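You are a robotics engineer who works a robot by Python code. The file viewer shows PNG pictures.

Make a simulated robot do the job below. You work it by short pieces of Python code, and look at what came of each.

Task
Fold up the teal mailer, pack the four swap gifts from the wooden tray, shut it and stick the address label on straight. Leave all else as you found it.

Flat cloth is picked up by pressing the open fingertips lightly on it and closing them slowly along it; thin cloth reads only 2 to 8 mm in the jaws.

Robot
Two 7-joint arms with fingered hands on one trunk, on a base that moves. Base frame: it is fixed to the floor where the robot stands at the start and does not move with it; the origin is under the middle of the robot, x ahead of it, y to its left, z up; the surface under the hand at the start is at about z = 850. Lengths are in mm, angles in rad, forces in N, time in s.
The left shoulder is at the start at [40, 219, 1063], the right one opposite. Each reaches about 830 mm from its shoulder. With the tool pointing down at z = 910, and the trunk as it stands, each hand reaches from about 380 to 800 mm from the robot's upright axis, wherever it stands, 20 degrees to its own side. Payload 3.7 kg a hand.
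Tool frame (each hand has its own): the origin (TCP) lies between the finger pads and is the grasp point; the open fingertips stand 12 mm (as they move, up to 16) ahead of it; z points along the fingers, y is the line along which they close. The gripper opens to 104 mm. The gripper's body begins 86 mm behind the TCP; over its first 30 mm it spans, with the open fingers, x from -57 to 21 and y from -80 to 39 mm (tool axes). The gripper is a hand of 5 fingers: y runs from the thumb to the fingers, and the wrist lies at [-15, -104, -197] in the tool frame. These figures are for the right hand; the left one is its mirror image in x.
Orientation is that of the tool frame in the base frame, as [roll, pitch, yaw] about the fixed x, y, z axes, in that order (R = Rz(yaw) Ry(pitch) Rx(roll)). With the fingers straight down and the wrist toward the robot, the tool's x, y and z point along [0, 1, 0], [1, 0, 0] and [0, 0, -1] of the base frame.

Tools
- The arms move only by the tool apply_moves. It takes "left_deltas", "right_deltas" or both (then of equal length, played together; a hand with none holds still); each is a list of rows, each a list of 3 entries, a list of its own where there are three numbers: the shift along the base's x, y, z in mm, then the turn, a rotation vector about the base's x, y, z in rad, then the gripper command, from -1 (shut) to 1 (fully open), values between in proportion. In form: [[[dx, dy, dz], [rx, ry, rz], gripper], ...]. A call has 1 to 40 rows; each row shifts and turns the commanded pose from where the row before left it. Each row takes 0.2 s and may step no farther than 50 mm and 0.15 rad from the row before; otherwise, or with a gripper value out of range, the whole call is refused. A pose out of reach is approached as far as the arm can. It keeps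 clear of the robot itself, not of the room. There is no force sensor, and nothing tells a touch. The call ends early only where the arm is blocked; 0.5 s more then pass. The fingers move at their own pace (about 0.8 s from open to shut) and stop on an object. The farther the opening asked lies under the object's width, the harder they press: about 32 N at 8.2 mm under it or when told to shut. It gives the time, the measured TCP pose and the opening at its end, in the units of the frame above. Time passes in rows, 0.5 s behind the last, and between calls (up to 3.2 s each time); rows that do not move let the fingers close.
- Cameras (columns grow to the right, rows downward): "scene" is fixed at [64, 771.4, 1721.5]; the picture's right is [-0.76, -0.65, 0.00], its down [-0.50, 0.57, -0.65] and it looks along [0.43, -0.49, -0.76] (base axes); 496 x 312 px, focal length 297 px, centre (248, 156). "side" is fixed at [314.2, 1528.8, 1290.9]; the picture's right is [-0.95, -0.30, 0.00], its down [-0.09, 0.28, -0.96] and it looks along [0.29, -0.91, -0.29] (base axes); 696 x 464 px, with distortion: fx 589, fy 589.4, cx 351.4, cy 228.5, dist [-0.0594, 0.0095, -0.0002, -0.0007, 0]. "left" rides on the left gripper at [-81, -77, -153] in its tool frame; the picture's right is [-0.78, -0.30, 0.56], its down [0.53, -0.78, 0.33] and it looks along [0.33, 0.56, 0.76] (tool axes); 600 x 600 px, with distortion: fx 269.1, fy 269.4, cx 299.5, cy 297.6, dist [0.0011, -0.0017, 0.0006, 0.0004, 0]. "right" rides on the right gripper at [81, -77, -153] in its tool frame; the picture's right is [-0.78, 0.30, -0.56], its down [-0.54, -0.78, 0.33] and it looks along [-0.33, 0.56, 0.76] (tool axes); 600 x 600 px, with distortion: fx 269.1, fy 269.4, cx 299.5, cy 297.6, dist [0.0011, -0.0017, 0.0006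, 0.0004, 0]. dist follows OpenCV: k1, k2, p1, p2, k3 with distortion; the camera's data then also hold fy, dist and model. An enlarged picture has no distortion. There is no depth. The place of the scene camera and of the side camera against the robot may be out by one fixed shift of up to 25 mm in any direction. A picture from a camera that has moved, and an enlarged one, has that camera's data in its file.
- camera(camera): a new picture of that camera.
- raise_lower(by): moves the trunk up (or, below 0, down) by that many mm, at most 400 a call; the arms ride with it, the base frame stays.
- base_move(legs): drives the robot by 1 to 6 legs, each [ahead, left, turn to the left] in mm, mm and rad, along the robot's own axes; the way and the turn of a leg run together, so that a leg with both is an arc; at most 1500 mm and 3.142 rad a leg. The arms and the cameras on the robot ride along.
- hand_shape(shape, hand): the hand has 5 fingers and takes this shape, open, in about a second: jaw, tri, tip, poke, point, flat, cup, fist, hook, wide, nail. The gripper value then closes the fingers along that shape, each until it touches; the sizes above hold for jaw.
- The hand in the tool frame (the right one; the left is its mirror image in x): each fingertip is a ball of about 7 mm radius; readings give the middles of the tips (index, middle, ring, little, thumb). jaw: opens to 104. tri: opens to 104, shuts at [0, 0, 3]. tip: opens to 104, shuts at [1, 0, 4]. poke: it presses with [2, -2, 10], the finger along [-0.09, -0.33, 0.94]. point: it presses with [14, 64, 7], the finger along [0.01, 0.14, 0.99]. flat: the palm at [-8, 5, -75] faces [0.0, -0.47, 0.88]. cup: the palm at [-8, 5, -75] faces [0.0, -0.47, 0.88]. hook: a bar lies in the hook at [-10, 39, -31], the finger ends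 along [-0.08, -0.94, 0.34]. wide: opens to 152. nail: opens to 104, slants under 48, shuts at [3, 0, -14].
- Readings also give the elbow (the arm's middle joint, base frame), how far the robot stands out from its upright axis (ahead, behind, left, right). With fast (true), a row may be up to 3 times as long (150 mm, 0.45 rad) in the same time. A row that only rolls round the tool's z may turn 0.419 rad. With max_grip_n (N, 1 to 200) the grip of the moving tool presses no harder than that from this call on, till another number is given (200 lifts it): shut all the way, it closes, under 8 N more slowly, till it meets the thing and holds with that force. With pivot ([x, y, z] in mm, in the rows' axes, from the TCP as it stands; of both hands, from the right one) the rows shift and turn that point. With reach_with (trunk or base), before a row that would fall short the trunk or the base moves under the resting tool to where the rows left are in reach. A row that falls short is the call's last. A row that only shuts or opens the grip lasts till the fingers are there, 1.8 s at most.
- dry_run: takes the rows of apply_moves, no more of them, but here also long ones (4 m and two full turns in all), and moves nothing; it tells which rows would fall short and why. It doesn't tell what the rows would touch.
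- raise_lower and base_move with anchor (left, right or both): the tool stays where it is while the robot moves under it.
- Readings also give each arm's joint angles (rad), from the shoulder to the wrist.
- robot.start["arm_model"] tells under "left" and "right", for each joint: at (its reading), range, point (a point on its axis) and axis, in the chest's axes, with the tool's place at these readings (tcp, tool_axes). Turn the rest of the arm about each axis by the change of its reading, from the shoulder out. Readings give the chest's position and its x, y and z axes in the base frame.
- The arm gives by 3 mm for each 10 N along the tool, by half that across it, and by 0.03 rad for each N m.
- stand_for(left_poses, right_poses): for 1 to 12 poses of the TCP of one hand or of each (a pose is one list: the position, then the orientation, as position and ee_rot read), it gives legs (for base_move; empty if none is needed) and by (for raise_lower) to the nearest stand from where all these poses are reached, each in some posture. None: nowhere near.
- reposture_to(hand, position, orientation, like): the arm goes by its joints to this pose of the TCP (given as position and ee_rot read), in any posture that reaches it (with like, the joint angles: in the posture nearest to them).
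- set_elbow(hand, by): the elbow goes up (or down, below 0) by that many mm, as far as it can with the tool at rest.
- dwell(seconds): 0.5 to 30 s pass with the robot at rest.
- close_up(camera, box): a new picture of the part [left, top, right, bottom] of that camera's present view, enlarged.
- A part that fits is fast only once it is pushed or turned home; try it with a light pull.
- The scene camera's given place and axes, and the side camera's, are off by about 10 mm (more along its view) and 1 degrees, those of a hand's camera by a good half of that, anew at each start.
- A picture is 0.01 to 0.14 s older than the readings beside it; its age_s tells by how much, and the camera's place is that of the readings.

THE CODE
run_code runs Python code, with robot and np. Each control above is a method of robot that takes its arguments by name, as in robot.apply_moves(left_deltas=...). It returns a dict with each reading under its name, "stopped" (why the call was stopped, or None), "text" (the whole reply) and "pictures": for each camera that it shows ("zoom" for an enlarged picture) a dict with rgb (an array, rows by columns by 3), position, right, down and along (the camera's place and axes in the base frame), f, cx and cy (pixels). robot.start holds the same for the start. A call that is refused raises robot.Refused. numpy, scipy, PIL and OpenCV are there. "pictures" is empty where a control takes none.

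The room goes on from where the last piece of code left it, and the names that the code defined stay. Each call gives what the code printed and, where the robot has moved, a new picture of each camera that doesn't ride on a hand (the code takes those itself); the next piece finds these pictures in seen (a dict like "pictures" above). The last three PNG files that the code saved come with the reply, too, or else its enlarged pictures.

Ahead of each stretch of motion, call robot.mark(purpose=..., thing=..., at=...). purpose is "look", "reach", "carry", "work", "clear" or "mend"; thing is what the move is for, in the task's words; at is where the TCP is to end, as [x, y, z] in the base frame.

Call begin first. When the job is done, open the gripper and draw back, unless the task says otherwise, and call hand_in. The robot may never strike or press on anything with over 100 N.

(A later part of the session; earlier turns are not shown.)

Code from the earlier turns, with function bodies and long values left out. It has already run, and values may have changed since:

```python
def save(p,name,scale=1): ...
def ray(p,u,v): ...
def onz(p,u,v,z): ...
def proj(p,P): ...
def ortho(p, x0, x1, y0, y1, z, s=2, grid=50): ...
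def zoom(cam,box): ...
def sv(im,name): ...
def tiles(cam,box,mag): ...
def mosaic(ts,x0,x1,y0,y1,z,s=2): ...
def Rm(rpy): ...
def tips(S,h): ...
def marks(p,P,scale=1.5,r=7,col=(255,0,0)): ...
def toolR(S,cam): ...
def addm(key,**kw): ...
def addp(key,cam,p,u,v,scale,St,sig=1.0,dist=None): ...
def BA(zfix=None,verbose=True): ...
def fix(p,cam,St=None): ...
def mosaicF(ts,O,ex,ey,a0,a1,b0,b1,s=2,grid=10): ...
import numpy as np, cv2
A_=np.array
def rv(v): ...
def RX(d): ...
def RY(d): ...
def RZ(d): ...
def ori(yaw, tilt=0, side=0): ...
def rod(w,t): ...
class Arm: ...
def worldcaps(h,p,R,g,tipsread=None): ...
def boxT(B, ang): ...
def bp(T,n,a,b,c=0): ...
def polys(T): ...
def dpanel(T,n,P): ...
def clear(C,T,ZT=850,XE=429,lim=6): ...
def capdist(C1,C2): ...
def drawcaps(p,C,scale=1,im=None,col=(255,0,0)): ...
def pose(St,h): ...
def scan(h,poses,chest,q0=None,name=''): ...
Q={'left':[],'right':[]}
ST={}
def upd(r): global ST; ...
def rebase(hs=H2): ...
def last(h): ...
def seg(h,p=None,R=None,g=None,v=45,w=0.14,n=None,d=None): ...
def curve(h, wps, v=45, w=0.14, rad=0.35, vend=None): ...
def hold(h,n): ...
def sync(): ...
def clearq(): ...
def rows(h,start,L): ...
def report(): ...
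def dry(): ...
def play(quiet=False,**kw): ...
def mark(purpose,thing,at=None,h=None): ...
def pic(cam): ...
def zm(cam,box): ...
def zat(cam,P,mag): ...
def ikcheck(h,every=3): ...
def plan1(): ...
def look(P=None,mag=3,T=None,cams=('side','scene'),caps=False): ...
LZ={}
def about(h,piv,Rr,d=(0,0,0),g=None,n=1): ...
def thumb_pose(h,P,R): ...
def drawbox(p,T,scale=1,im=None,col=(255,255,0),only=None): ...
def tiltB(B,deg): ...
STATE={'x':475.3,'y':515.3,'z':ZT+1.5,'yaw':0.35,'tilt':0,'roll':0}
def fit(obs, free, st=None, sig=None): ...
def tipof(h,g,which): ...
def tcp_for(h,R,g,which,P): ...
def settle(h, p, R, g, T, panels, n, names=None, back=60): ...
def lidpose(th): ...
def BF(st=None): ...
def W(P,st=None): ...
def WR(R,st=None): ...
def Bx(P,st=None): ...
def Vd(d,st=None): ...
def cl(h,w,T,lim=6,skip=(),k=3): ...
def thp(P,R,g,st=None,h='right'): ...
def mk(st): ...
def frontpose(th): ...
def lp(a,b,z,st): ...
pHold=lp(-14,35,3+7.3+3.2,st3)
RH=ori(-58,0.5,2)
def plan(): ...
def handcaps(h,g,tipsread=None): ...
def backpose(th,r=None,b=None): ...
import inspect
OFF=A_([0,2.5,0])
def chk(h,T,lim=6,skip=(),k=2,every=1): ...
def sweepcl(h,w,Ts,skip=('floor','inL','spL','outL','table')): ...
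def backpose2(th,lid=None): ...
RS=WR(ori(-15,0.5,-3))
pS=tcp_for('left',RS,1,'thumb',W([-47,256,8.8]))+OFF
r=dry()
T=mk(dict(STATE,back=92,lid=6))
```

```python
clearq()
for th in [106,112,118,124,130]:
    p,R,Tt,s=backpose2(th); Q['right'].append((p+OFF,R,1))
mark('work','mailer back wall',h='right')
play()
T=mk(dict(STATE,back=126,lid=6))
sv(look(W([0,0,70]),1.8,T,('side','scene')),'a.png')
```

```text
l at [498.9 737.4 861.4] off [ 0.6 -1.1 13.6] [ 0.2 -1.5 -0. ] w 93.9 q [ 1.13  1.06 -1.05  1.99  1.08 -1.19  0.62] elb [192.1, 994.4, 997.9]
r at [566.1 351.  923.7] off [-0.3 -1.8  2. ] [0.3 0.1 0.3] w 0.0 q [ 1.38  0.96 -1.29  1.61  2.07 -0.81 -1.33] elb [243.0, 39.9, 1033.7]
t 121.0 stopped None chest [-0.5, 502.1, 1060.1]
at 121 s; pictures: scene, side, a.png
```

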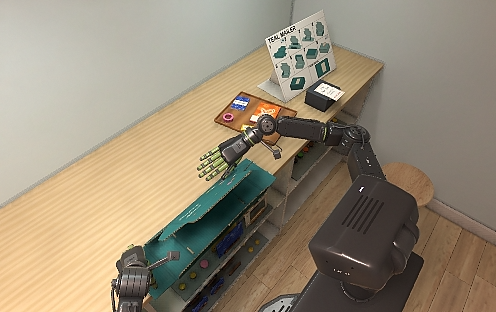

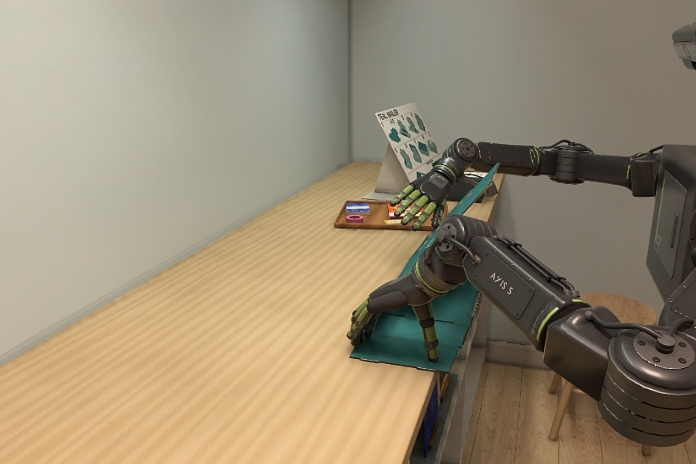

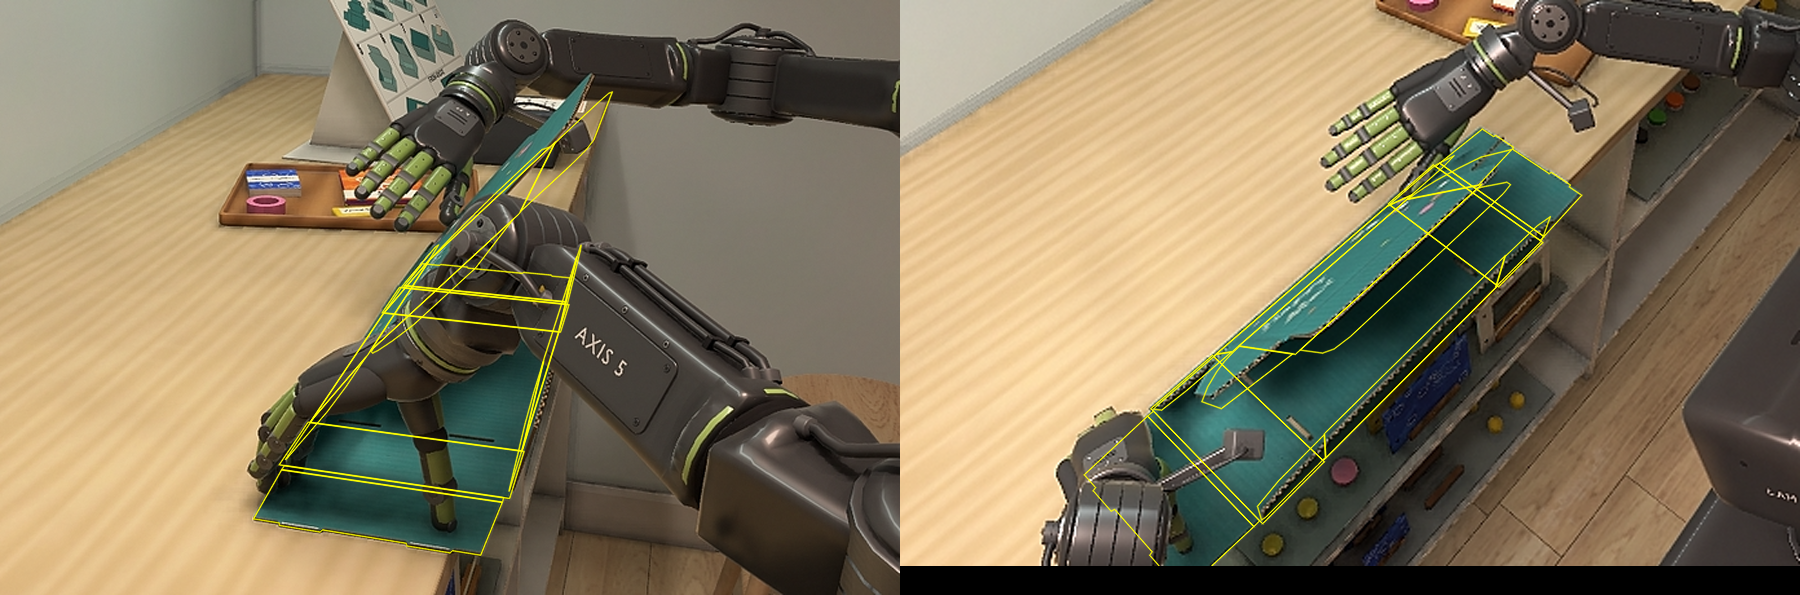

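```python
T=mk(dict(STATE,back=122,lid=4))
sv(look(None,1,T,('left','right')),'a.png')
print([Bx(t).round(0) for t in tips(ST,'right')], Bx(pose(ST,'right')[0]+pose(ST,'right')[1]@tipof('right',1,'thumb')).round(0))
```

```text
[array([ 53., -60., 110.]), array([ 72., -48., 124.]), array([ 89., -58., 136.]), array([105., -85., 149.]), array([ 20., -98., 109.])] [   9. -104.   98.]
at 123 s; pictures: a.png
```

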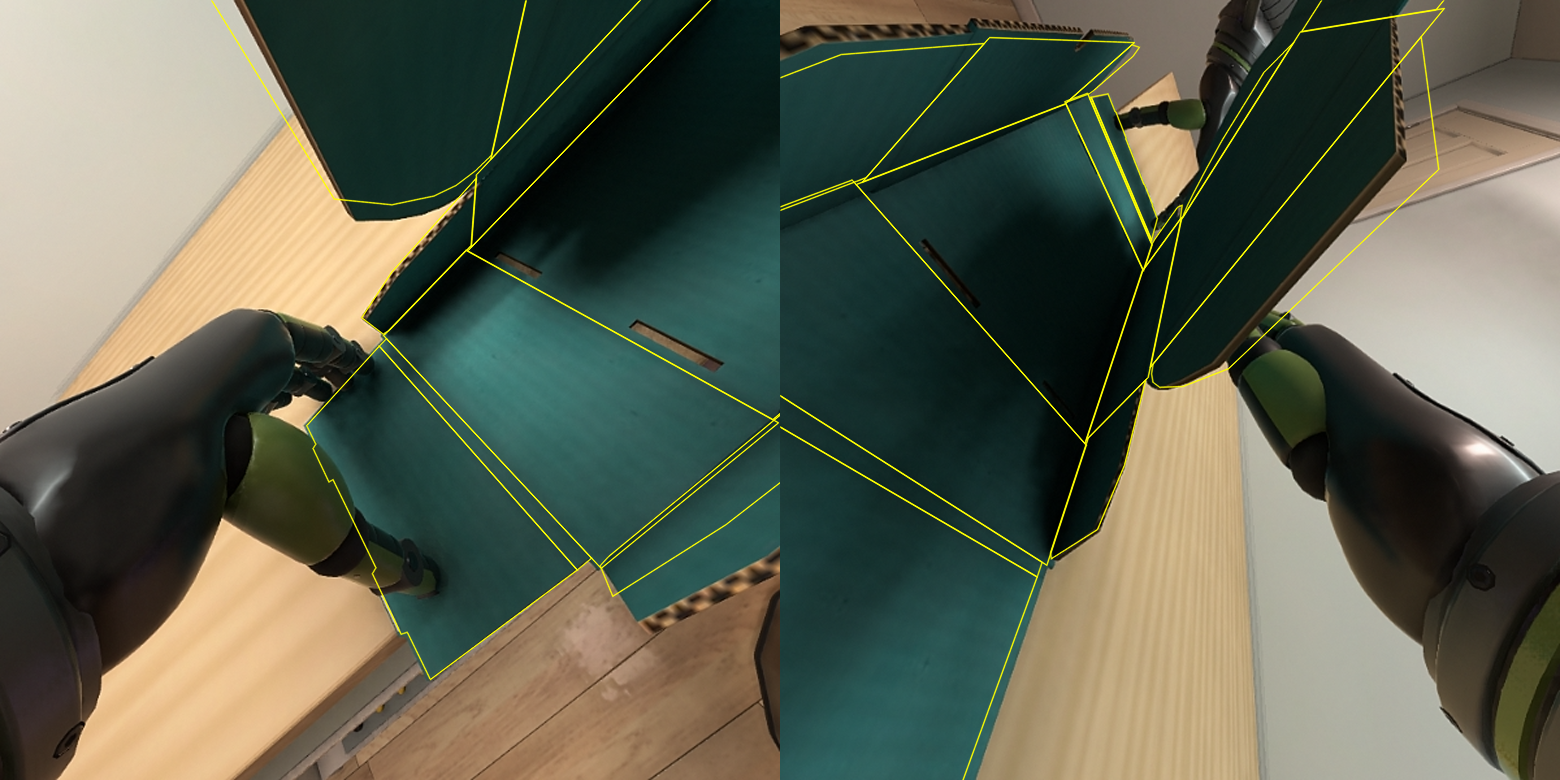

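```python
clearq()
for th in [135,140,145,149,152]:
    p,R,Tt,s=backpose2(th); Q['right'].append((p+OFF,R,1))
print(cl('right',Q['right'][-1],mk(dict(STATE,back=140,lid=4)),15,k=6))
r=dry()
if 'every row' in r['text']:
    mark('work','mailer back wall',h='right')
    play()
T=mk(dict(STATE,back=140,lid=4))
sv(look(None,1,T,('left','right')),'a.png')
print([Bx(t).round(0) for t in tips(ST,'right')], Bx(pose(ST,'right')[0]+pose(ST,'right')[1]@tipof('right',1,'thumb')).round(0))
```

```text
[(-9.5, 'thumbD', 'flR'), (-4.0, 'thumb', 'flR'), (-1.9, 'thumb', 'lid'), (-1.0, 'thumbD', 'lid'), (3.4, 'thumbB', 'flR')]
5 rows: every row is in reach
right fingertips at the last pose, as now bent (base frame): [[529.0, 435.0, 921.0], [546.0, 447.0, 936.0], [561.0, 436.0, 950.0], [576.0, 408.0, 963.0], [493.0, 395.0, 914.0]]
l at [498.9 738.  862.2] off [ 0.6 -0.5 14.4] [ 0.3 -1.7 -0.1] w 92.0 q [ 1.13  1.06 -1.05  1.99  1.08 -1.19  0.62] elb [192.1, 994.4, 997.9]
r at [558.  350.  890.5] off [-0.6 -2.9  3.3] [ 0.8  0.2 -0.2] w 0.0 q [ 1.27  1.01 -1.28  1.7   2.03 -0.66 -1.41] elb [225.1, 28.9, 1011.0]
t 126.7 stopped None chest [-0.6, 501.6, 1060.2]
[array([ 43., -61.,  75.]), array([ 60., -50.,  90.]), array([ 76., -59., 104.]), array([ 91., -87., 116.]), array([ 16., -97.,  75.])] [  -0. -104.   58.]
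at 127 s; pictures: scene, side, a.png
```

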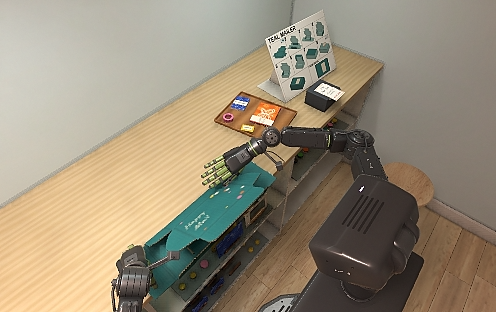

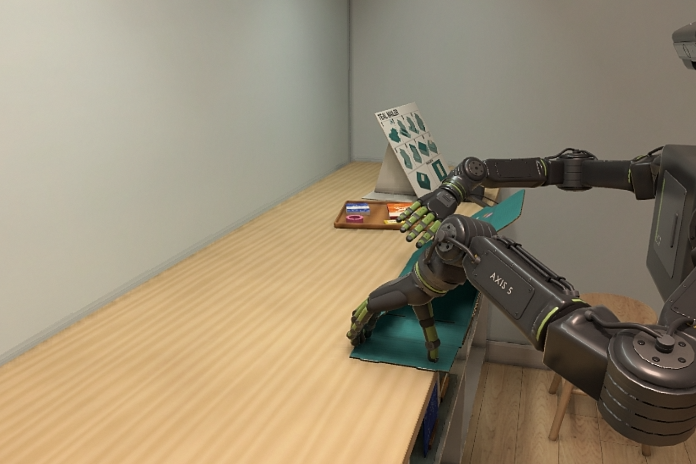

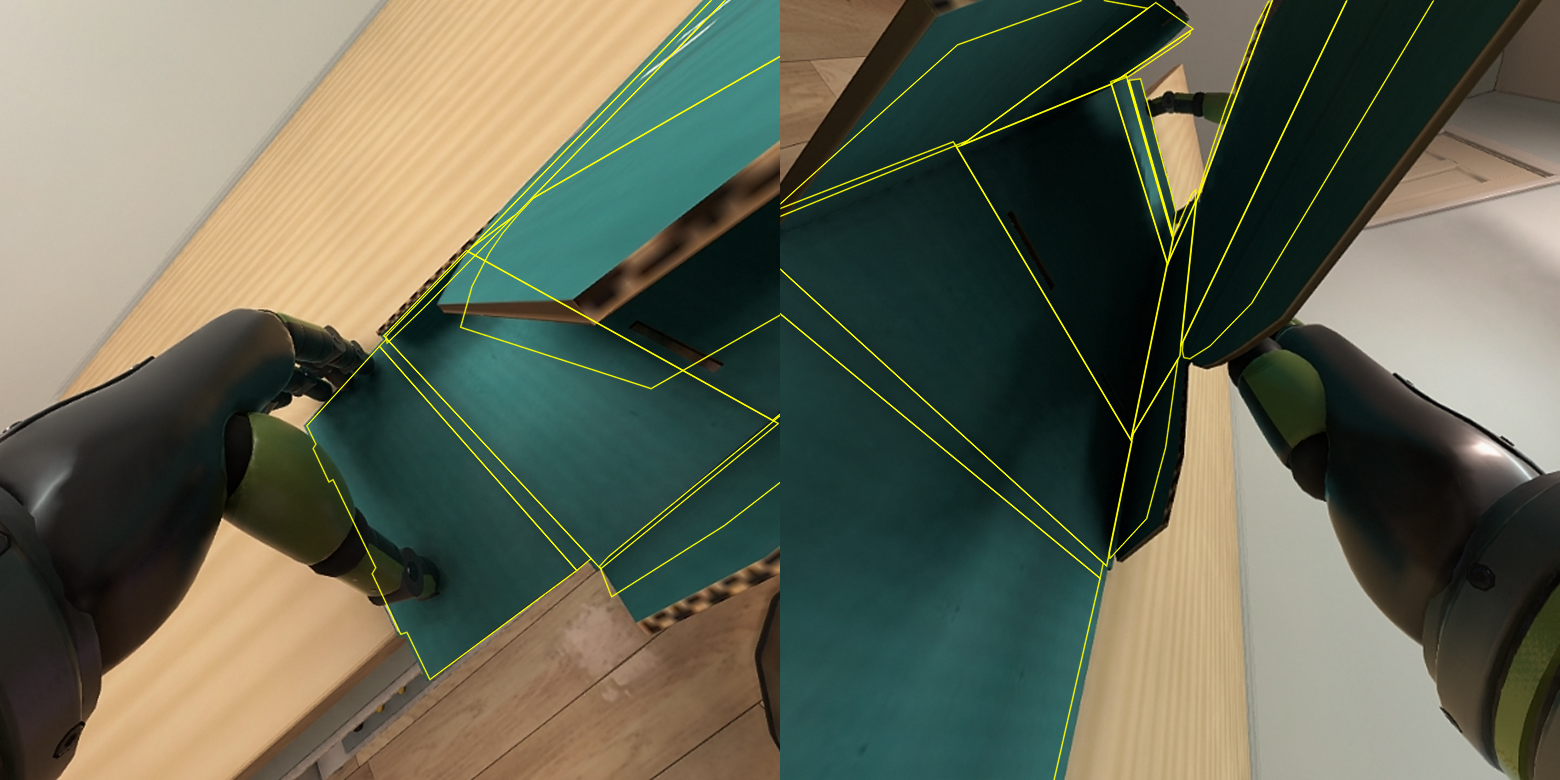

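```python
st=fit([('left',441,306,'flL',225,180,0),('left',585,312,'flL',286,180,0)],['back','lid'],dict(STATE,back=138,lid=2))
T=mk(dict(STATE,back=138,lid=2))
z=zm('left',[230,130,430,330]); z2=zm('right',[230,210,400,450])
sv(np.hstack([cv2.resize(drawbox(z,T,1.3),(780,780)),cv2.resize(drawbox(z2,T,1.3),(553,780))]),'a.png')
sv(look(W([0,0,70]),2.2,T,('side','scene')),'b.png')
```

```text
{'back': 136.2, 'lid': 6.0} res [0.2 0. ]
at 130 s; pictures: a.png, b.png
```

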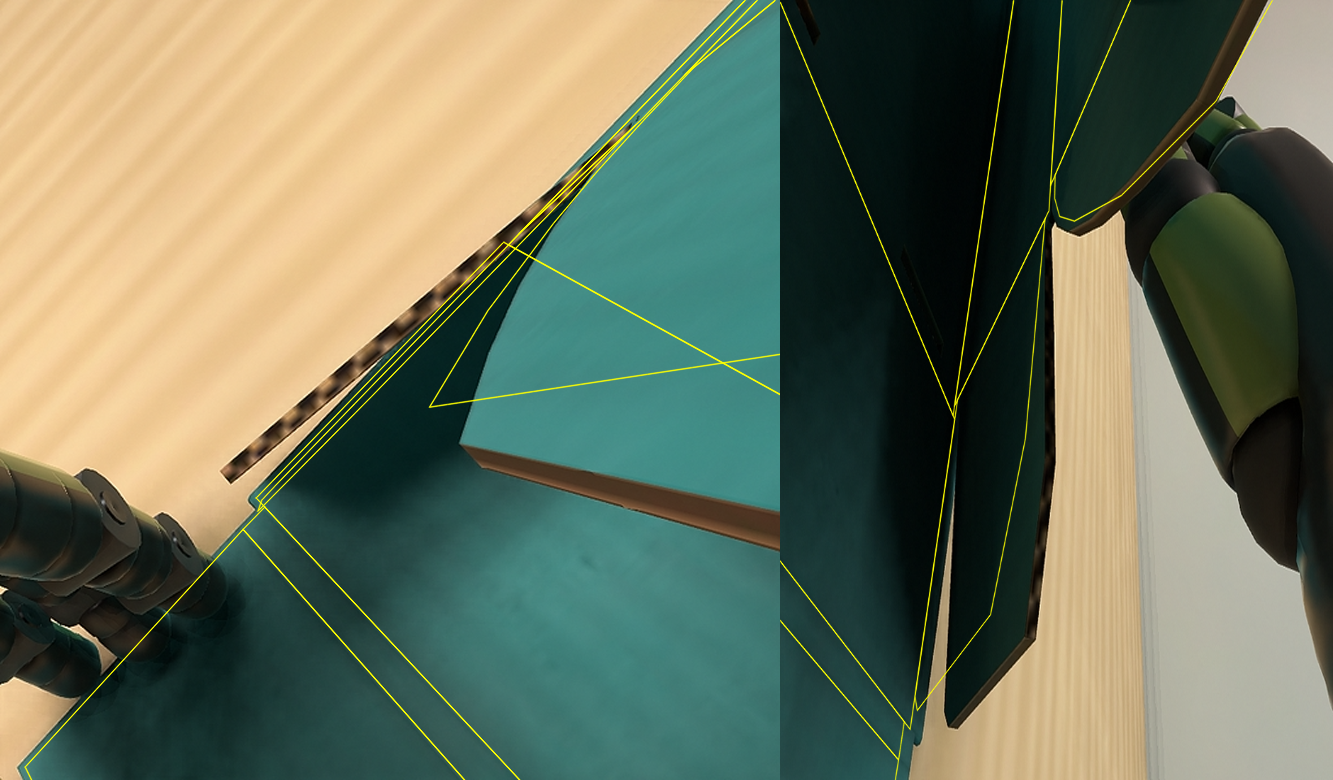

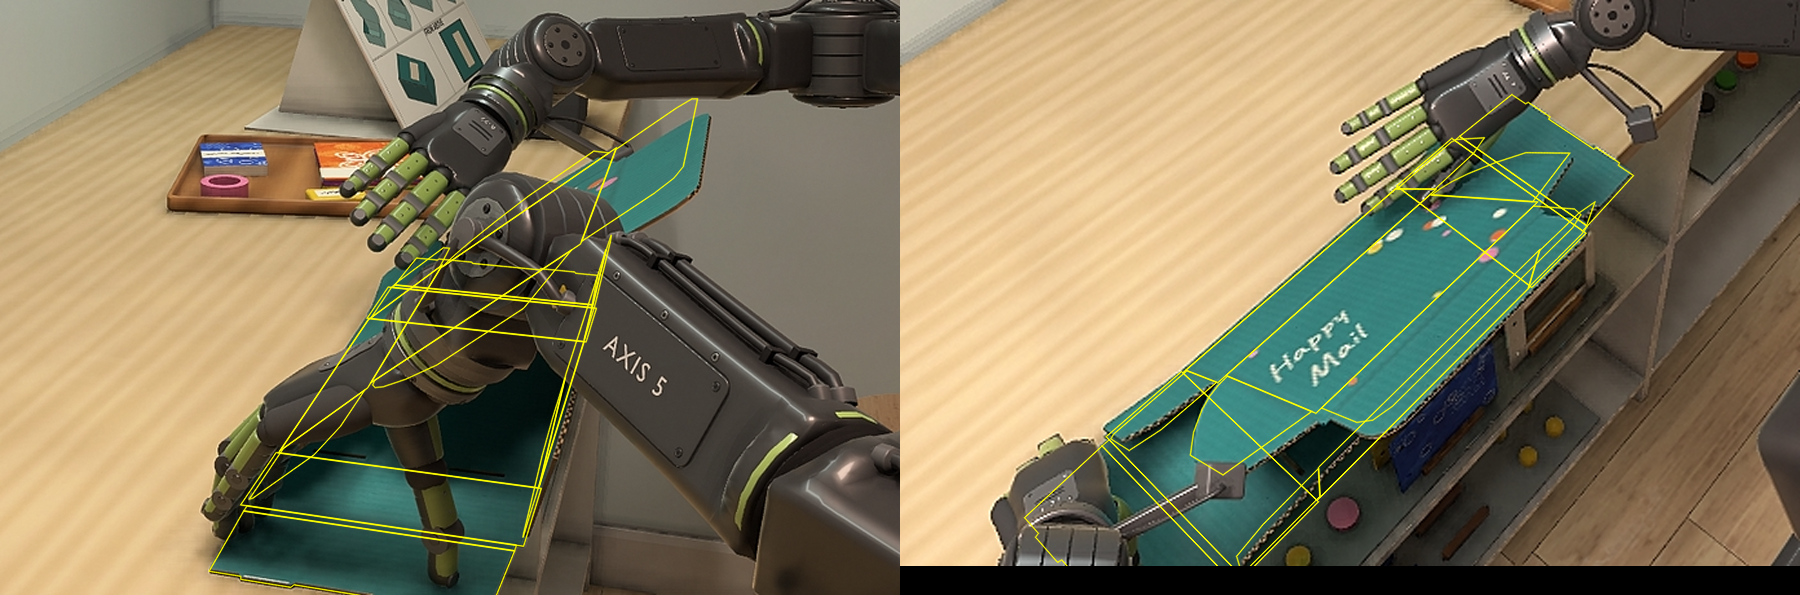

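```python
clearq()
p,R,g=last('right'); T=mk(dict(STATE,back=138,lid=6)); n=T['lid'][0][:,2]; print(n)
piv=p+R@tipof('right',1,'thumb')
about('right',piv,RX(-5),d=n*12,n=2)
print(cl('right',Q['right'][-1],mk(dict(STATE,back=140,lid=7)),15,k=6))
r=dry()
if 'every row' in r['text']:
    mark('work','mailer back wall',h='right')
    play()
T=mk(dict(STATE,back=140,lid=6))
sv(look(None,1,T,('left','right')),'a.png')
print([Bx(t).round(0) for t in tips(ST,'right')], Bx(pose(ST,'right')[0]+pose(ST,'right')[1]@tipof('right',1,'thumb')).round(0))
```

```text
[-0.59  0.01 -0.81]
[(-9.5, 'thumbD', 'flR'), (-2.3, 'thumbB', 'flR'), (2.9, 'index', 'back'), (5.0, 'indexD', 'back'), (5.0, 'indexD', 'lid'), (5.0, 'thumb', 'flR')]
2 rows: every row is in reach
right fingertips at the last pose, as now bent (base frame): [[522.0, 438.0, 907.0], [539.0, 449.0, 922.0], [554.0, 440.0, 936.0], [569.0, 414.0, 953.0], [492.0, 399.0, 909.0]]
l at [499.1 737.8 862.3] off [ 0.8 -0.7 14.5] [ 0.2 -1.9 -0.2] w 92.0 q [ 1.13  1.06 -1.05  1.99  1.08 -1.19  0.62] elb [192.1, 994.4, 997.9]
r at [552.2 348.2 886.4] off [ 0.7 -3.5  5.3] [ 1.   0.4 -0.1] w 0.0 q [ 1.32  1.01 -1.33  1.74  1.92 -0.69 -1.32] elb [227.2, 27.3, 1018.7]
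t 132.9 stopped None chest [-0.6, 501.7, 1060.2]
[array([ 37., -60.,  64.]), array([ 54., -48.,  78.]), array([ 70., -56.,  92.]), array([ 87., -84., 106.]), array([ 10., -96.,  69.])] [  -6. -105.   51.]
at 133 s; pictures: scene, side, a.png
```

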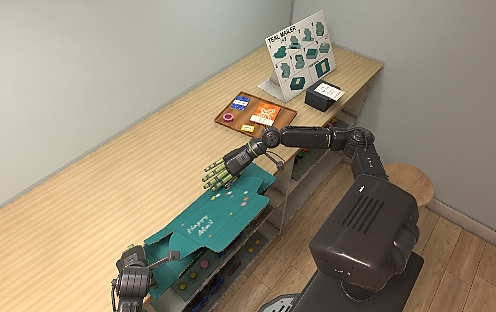

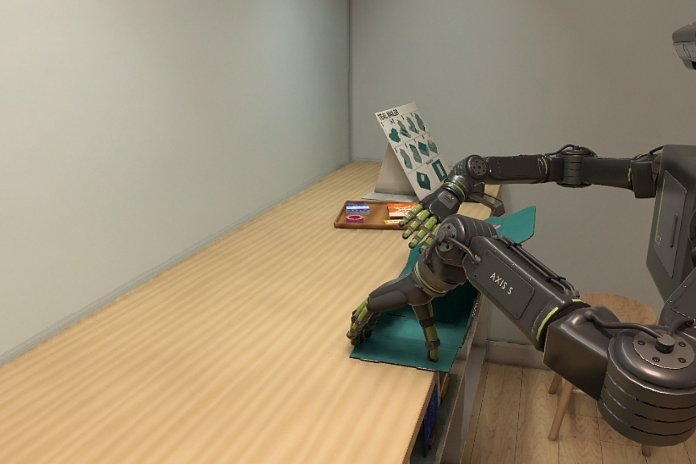

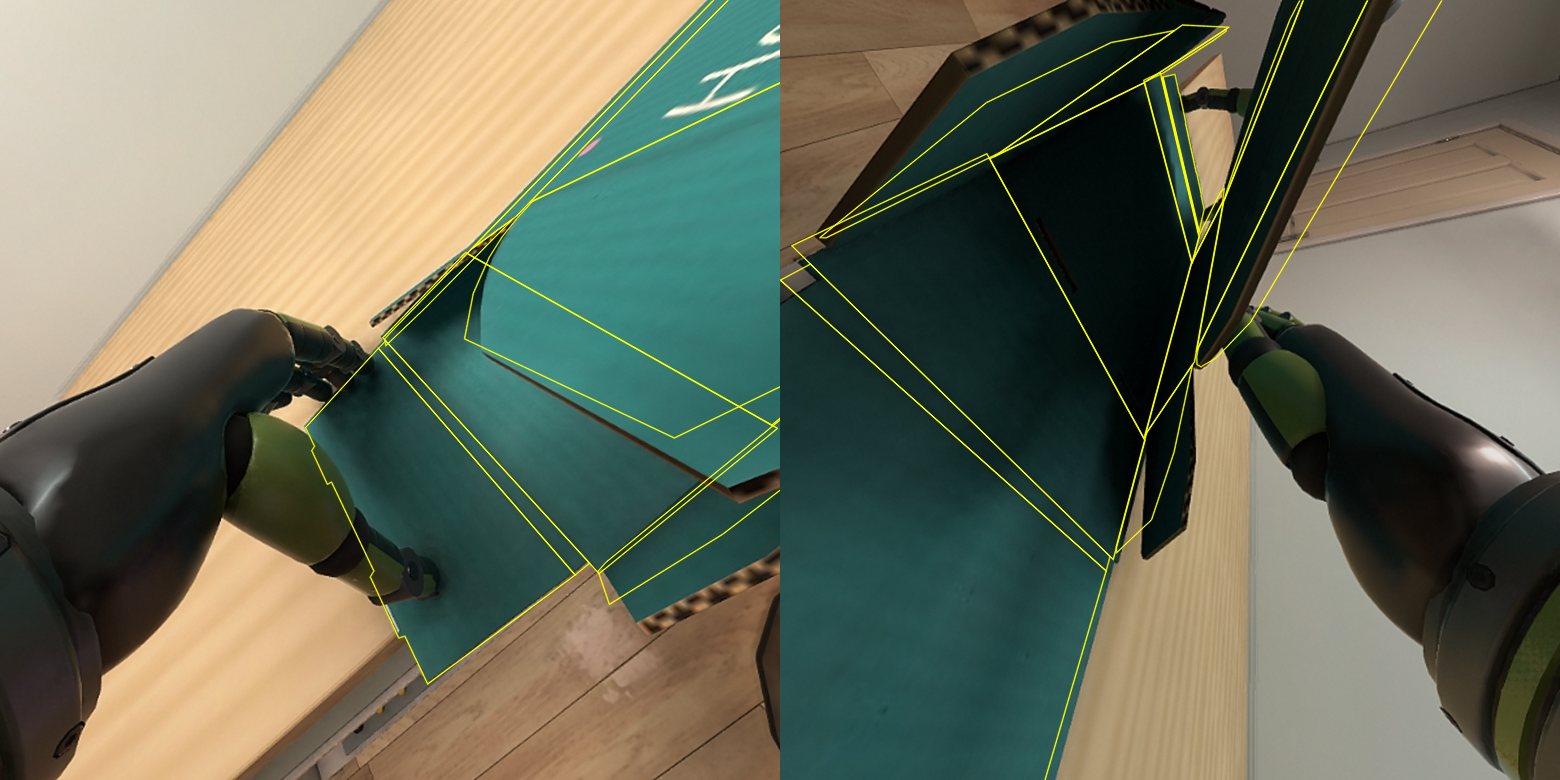

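```python
st=fit([('left',482,350,'flL',225,180,0),('left',735,494,'flL',286,180,0)],['back','lid'],dict(STATE,back=140,lid=8))
T=mk(st)
z=zm('left',[230,130,430,330]); z2=zm('right',[230,210,400,450])
sv(np.hstack([cv2.resize(drawbox(z,T,1.3),(780,780)),cv2.resize(drawbox(z2,T,1.3),(553,780))]),'a.png')
sv(look(W([0,0,70]),2.2,T,('side','scene')),'b.png')
```

```text
{'back': 141.6, 'lid': 7.5} res [1.3 1. ]
at 136 s; pictures: a.png, b.png
```

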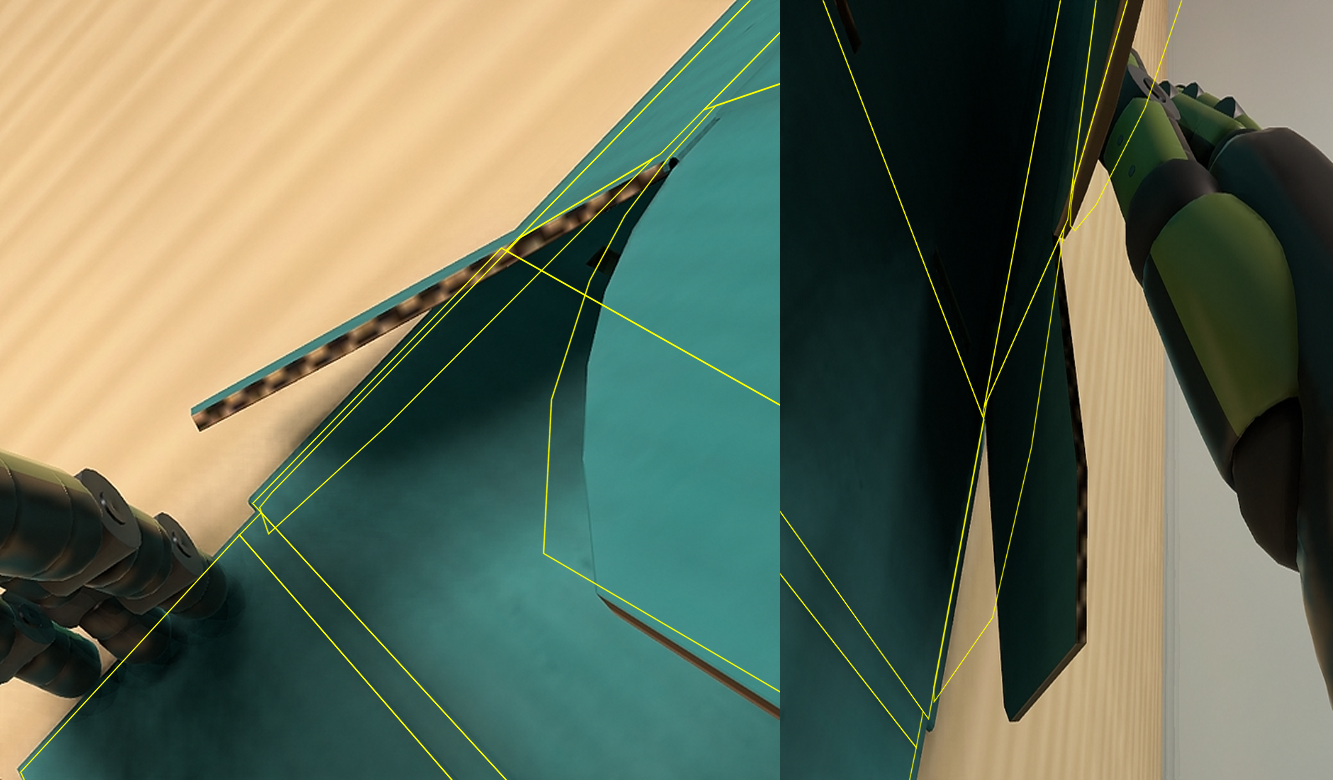

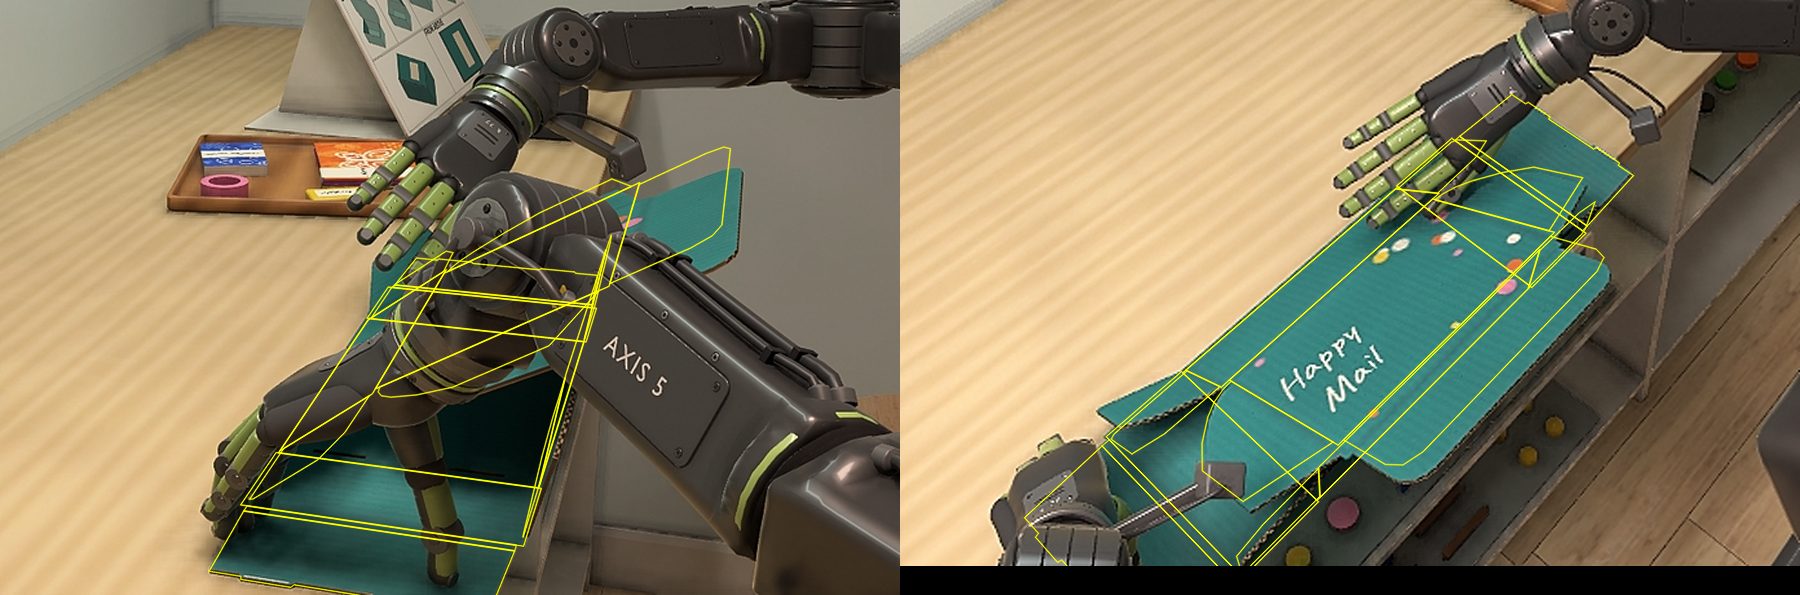

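```python
print([ (j['range']) for j in robot.start['arm_model']['right']['joints']] if 'joints' in robot.start['arm_model']['right'] else robot.start['arm_model']['right'])
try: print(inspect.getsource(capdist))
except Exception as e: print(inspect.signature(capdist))
print('lean test',(ori(0,0,15)@A_([-15,-104,-197])).round(0),(ori(0,0,0)@A_([-15,-104,-197])).round(0),(ori(0,-22,15)@A_([-15,-104,-197])).round(0))
def backrelax(th,r):
    u=np.clip((th-23)/52,0,1); v=np.clip((th-30)/75,0,1); T=mk(dict(STATE,back=th,lid=0)); w=np.clip((th-100)/40,0,1)
    R=WR(RY(-(18-4*u+22*w))@ori(50+36*v,17-2*u))
    p=tcp_for('right',R,1,'thumb',bp(T,'lid',81.4+r,-106,-9)); p,s=settle('right',p,R,1,T,['flR','lid','beR','back','tuck'],T['lid'][0][:,2],None,70)
    return p,R,T,s
for th in [155,145,135,125,115,105,95,85,76]:
    p,R,Tt,s=backrelax(th,np.interp(th,[76,155],[90,96])); print(th,p.round(0),round(s,1),cl('right',(p,R,1),Tt,lim=8,k=3))
print(last('right')[0])
```

```text
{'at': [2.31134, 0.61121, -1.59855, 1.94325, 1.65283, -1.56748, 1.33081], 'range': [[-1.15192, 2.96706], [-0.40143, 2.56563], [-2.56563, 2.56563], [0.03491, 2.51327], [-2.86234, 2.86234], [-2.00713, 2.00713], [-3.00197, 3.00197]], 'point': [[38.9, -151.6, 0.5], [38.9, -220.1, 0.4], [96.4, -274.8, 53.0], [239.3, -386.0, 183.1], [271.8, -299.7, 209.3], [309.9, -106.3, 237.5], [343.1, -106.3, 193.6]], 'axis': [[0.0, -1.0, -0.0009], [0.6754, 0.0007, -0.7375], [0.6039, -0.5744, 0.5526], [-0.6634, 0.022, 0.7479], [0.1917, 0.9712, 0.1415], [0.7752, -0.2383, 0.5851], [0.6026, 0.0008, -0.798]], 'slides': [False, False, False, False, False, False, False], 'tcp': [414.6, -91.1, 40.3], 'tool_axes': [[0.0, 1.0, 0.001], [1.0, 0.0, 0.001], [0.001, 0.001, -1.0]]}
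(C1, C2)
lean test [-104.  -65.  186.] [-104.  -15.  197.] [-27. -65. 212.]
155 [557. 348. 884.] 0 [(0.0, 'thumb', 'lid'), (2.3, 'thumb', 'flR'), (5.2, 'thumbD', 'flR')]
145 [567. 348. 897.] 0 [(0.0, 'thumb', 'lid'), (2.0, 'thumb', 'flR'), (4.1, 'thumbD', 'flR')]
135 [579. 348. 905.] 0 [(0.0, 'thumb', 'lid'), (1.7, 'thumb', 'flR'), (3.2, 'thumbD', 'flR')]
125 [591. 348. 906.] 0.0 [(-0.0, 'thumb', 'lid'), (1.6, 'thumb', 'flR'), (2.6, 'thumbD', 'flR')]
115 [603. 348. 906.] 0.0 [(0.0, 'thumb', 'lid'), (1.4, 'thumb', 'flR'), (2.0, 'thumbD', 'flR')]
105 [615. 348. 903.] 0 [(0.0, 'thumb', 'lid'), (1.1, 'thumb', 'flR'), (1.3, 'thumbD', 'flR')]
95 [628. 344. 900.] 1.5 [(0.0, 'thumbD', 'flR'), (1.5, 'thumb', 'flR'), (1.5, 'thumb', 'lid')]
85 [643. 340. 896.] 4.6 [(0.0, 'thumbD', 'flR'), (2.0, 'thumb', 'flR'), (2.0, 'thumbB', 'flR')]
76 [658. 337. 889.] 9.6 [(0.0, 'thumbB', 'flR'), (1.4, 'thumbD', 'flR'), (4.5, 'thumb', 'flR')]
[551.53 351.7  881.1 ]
at 136 s; pictures: none, as the robot has not moved
```

```python
clearq()
for th in [152,143,134,124,114,104,94,85,76]:
    p,R,Tt,s=backrelax(th,np.interp(th,[76,155],[90,96])); Q['right'].append((p+OFF,R,1))
mark('work','mailer back wall (ease back)',h='right')
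play()
T=mk(dict(STATE,back=82,lid=0))
sv(look(W([30,0,90]),1.8,T,('side','scene')),'a.png')
sv(look(None,1,T,('left','right')),'b.png')
```

```text
l at [500.5 737.5 862.8] off [ 2.2 -1.  15. ] [ 0.3 -2.1  0. ] w 92.0 q [ 1.12  1.06 -1.05  1.99  1.07 -1.18  0.63] elb [193.0, 994.0, 1006.3]
r at [658.2 336.7 888.4] off [ 0.7 -2.4 -0.2] [ 0.2 -0.1  0.1] w 0.0 q [ 1.38  0.67 -1.28  1.03  2.13 -0.95 -1.25] elb [302.5, 107.4, 1021.3]
t 138.6 stopped None chest [1.6, 502.7, 1063.6]
at 140 s; pictures: scene, side, a.png, b.png
```

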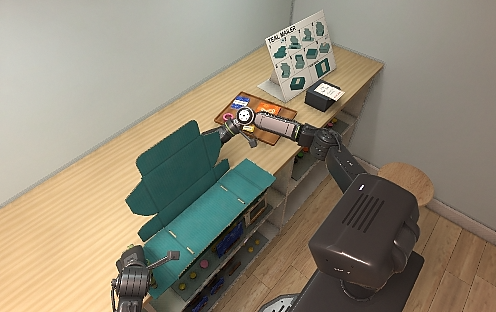

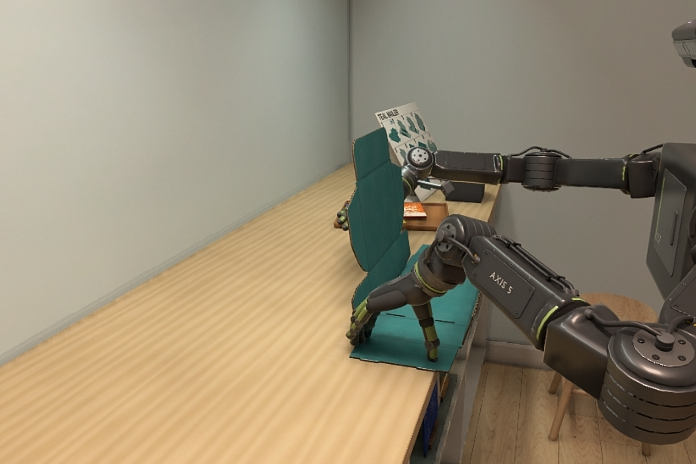

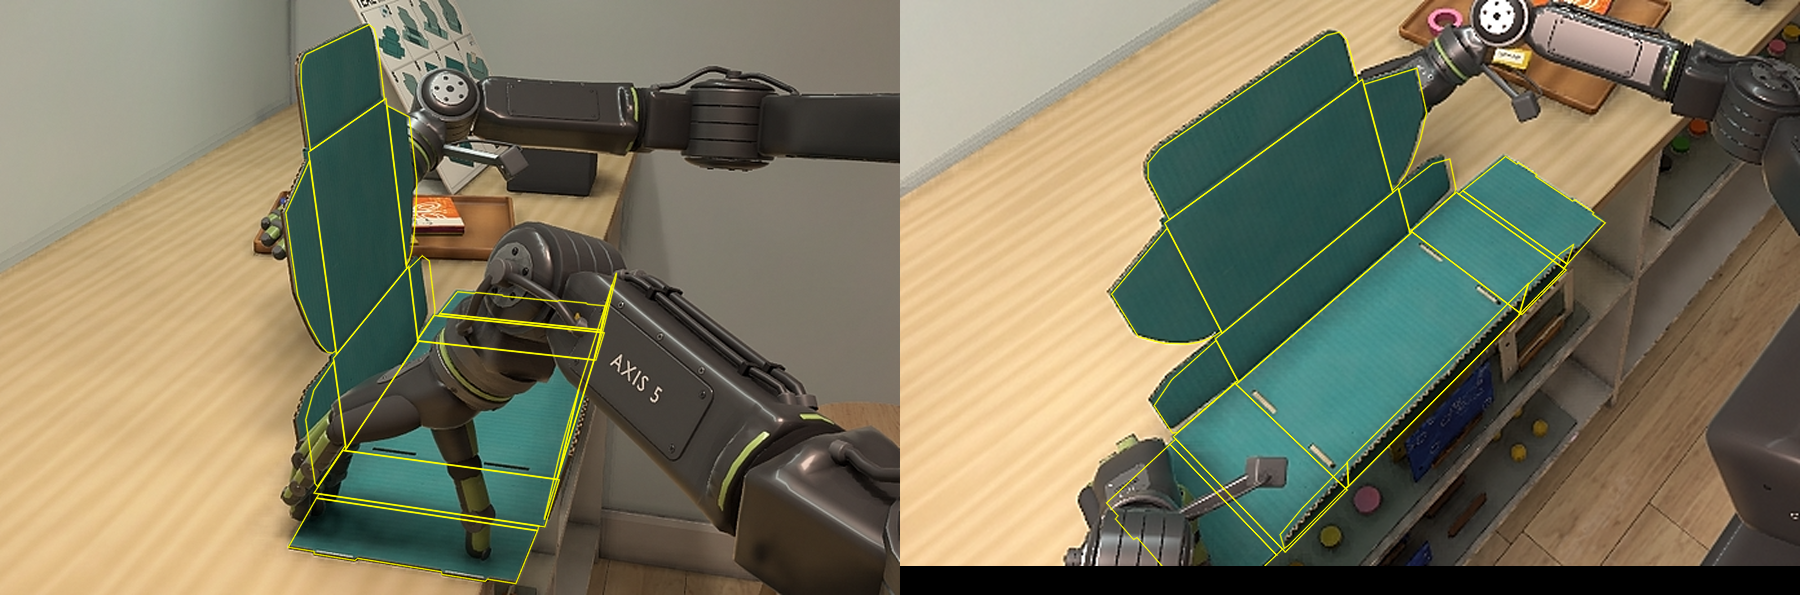

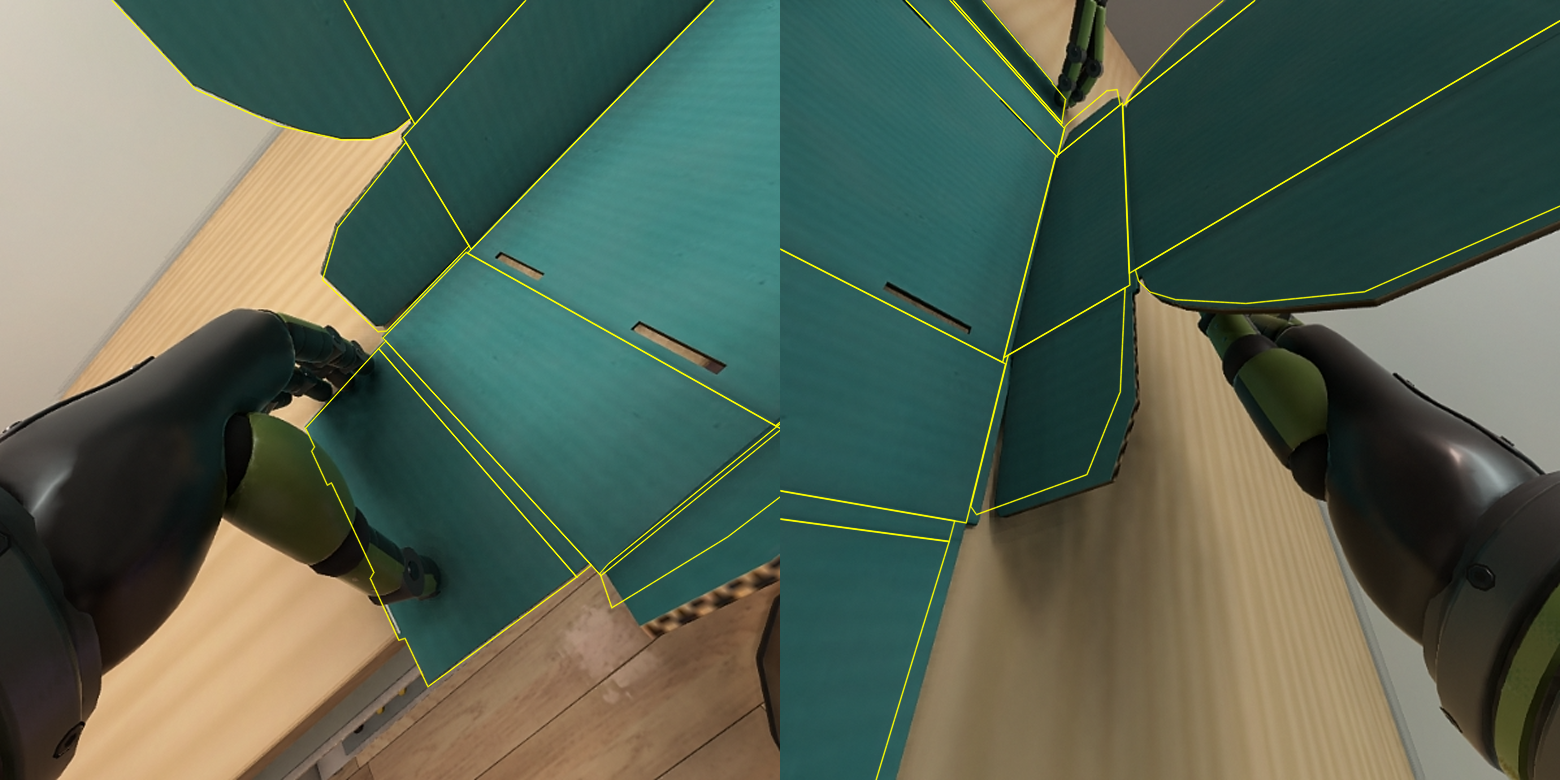

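```python
STATE.update(back=82,lid=0,beR=-6,flR=0)
T=mk(STATE)
ims=[]
for cam,P,m in [('scene',W([-88,150,40]),6),('scene',W([-88,-150,40]),6),('side',W([-88,-120,40]),6)]:
    z=zat(cam,P,m); s=640/z['rgb'].shape[1]; ims.append(drawbox(z,T,s)[:400]); LZ['z%d'%len(ims)]=(z,s)
sv(np.hstack([np.pad(i,((0,400-i.shape[0]),(0,0),(0,0))) for i in ims]),'a.png')
z=zm('left',[400,330,600,530]); sv(drawbox(z,T,1.3),'b.png'); LZ['zl']=(z,1.3)
print(Bx(z['position']))
```

```text
[-88.85 190.37 159.37]
at 143 s; pictures: a.png, b.png
```

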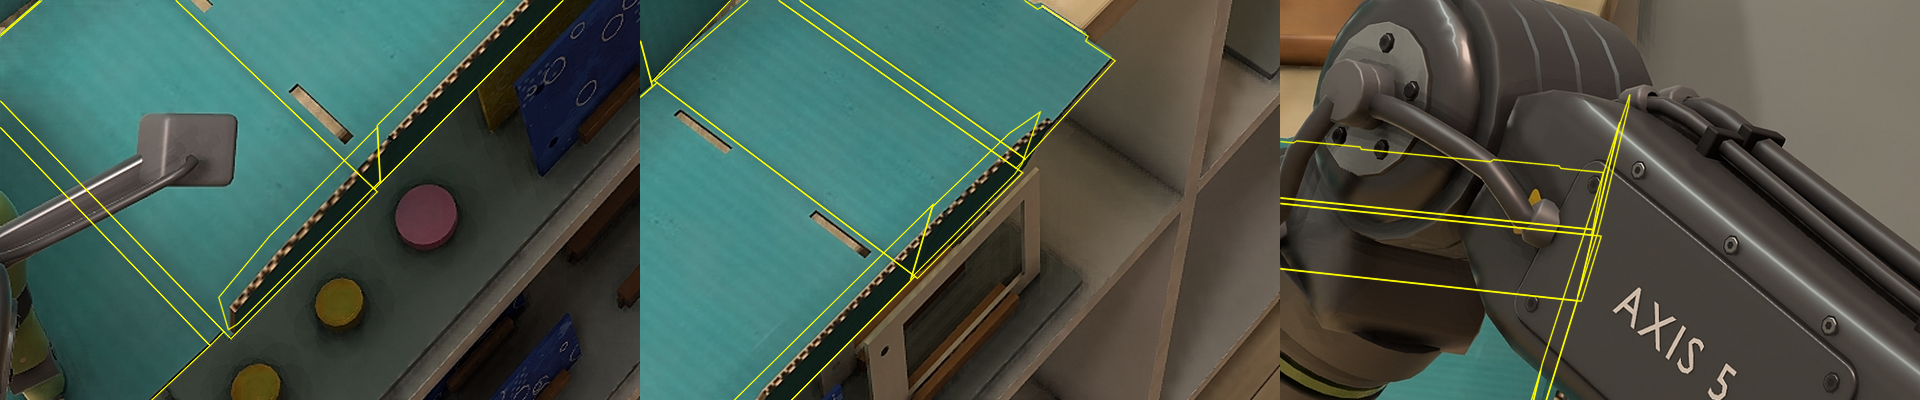

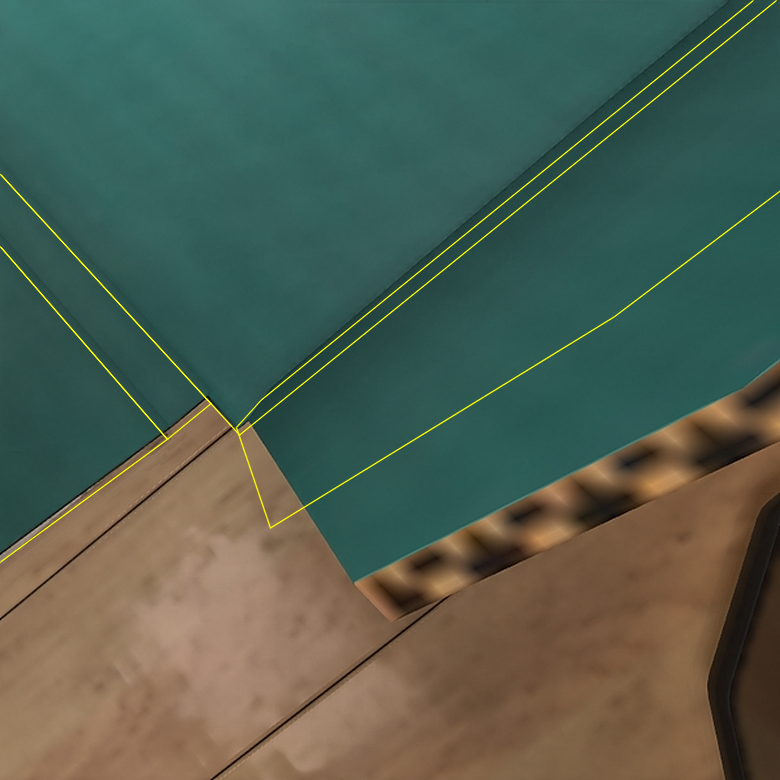

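```python
st=fit([('zl',375,602,'feL',-138.5,200,0),('z1',231,309,'feL',-138.5,200,0),('z2',1050-640,120,'feR',-138.5,-200,0),('z1',388,140,'front',-156.4,122.6,0)],['front','feL','feR'],STATE)
T=mk(st)
ims=[]
for k in ['z1','z2']:
    z,s=LZ[k]; ims.append(drawbox(z,T,s)[:400])
ims.append(cv2.resize(drawbox(LZ['zl'][0],T,1.3),(400,400)))
sv(np.hstack([np.pad(i,((0,400-i.shape[0]),(0,0),(0,0))) for i in ims]),'a.png')
```

```text
{'front': 75.7, 'feL': -0.9, 'feR': -0.5} res [1.9 0.4 0.1 0.9]
at 143 s; pictures: a.png
```

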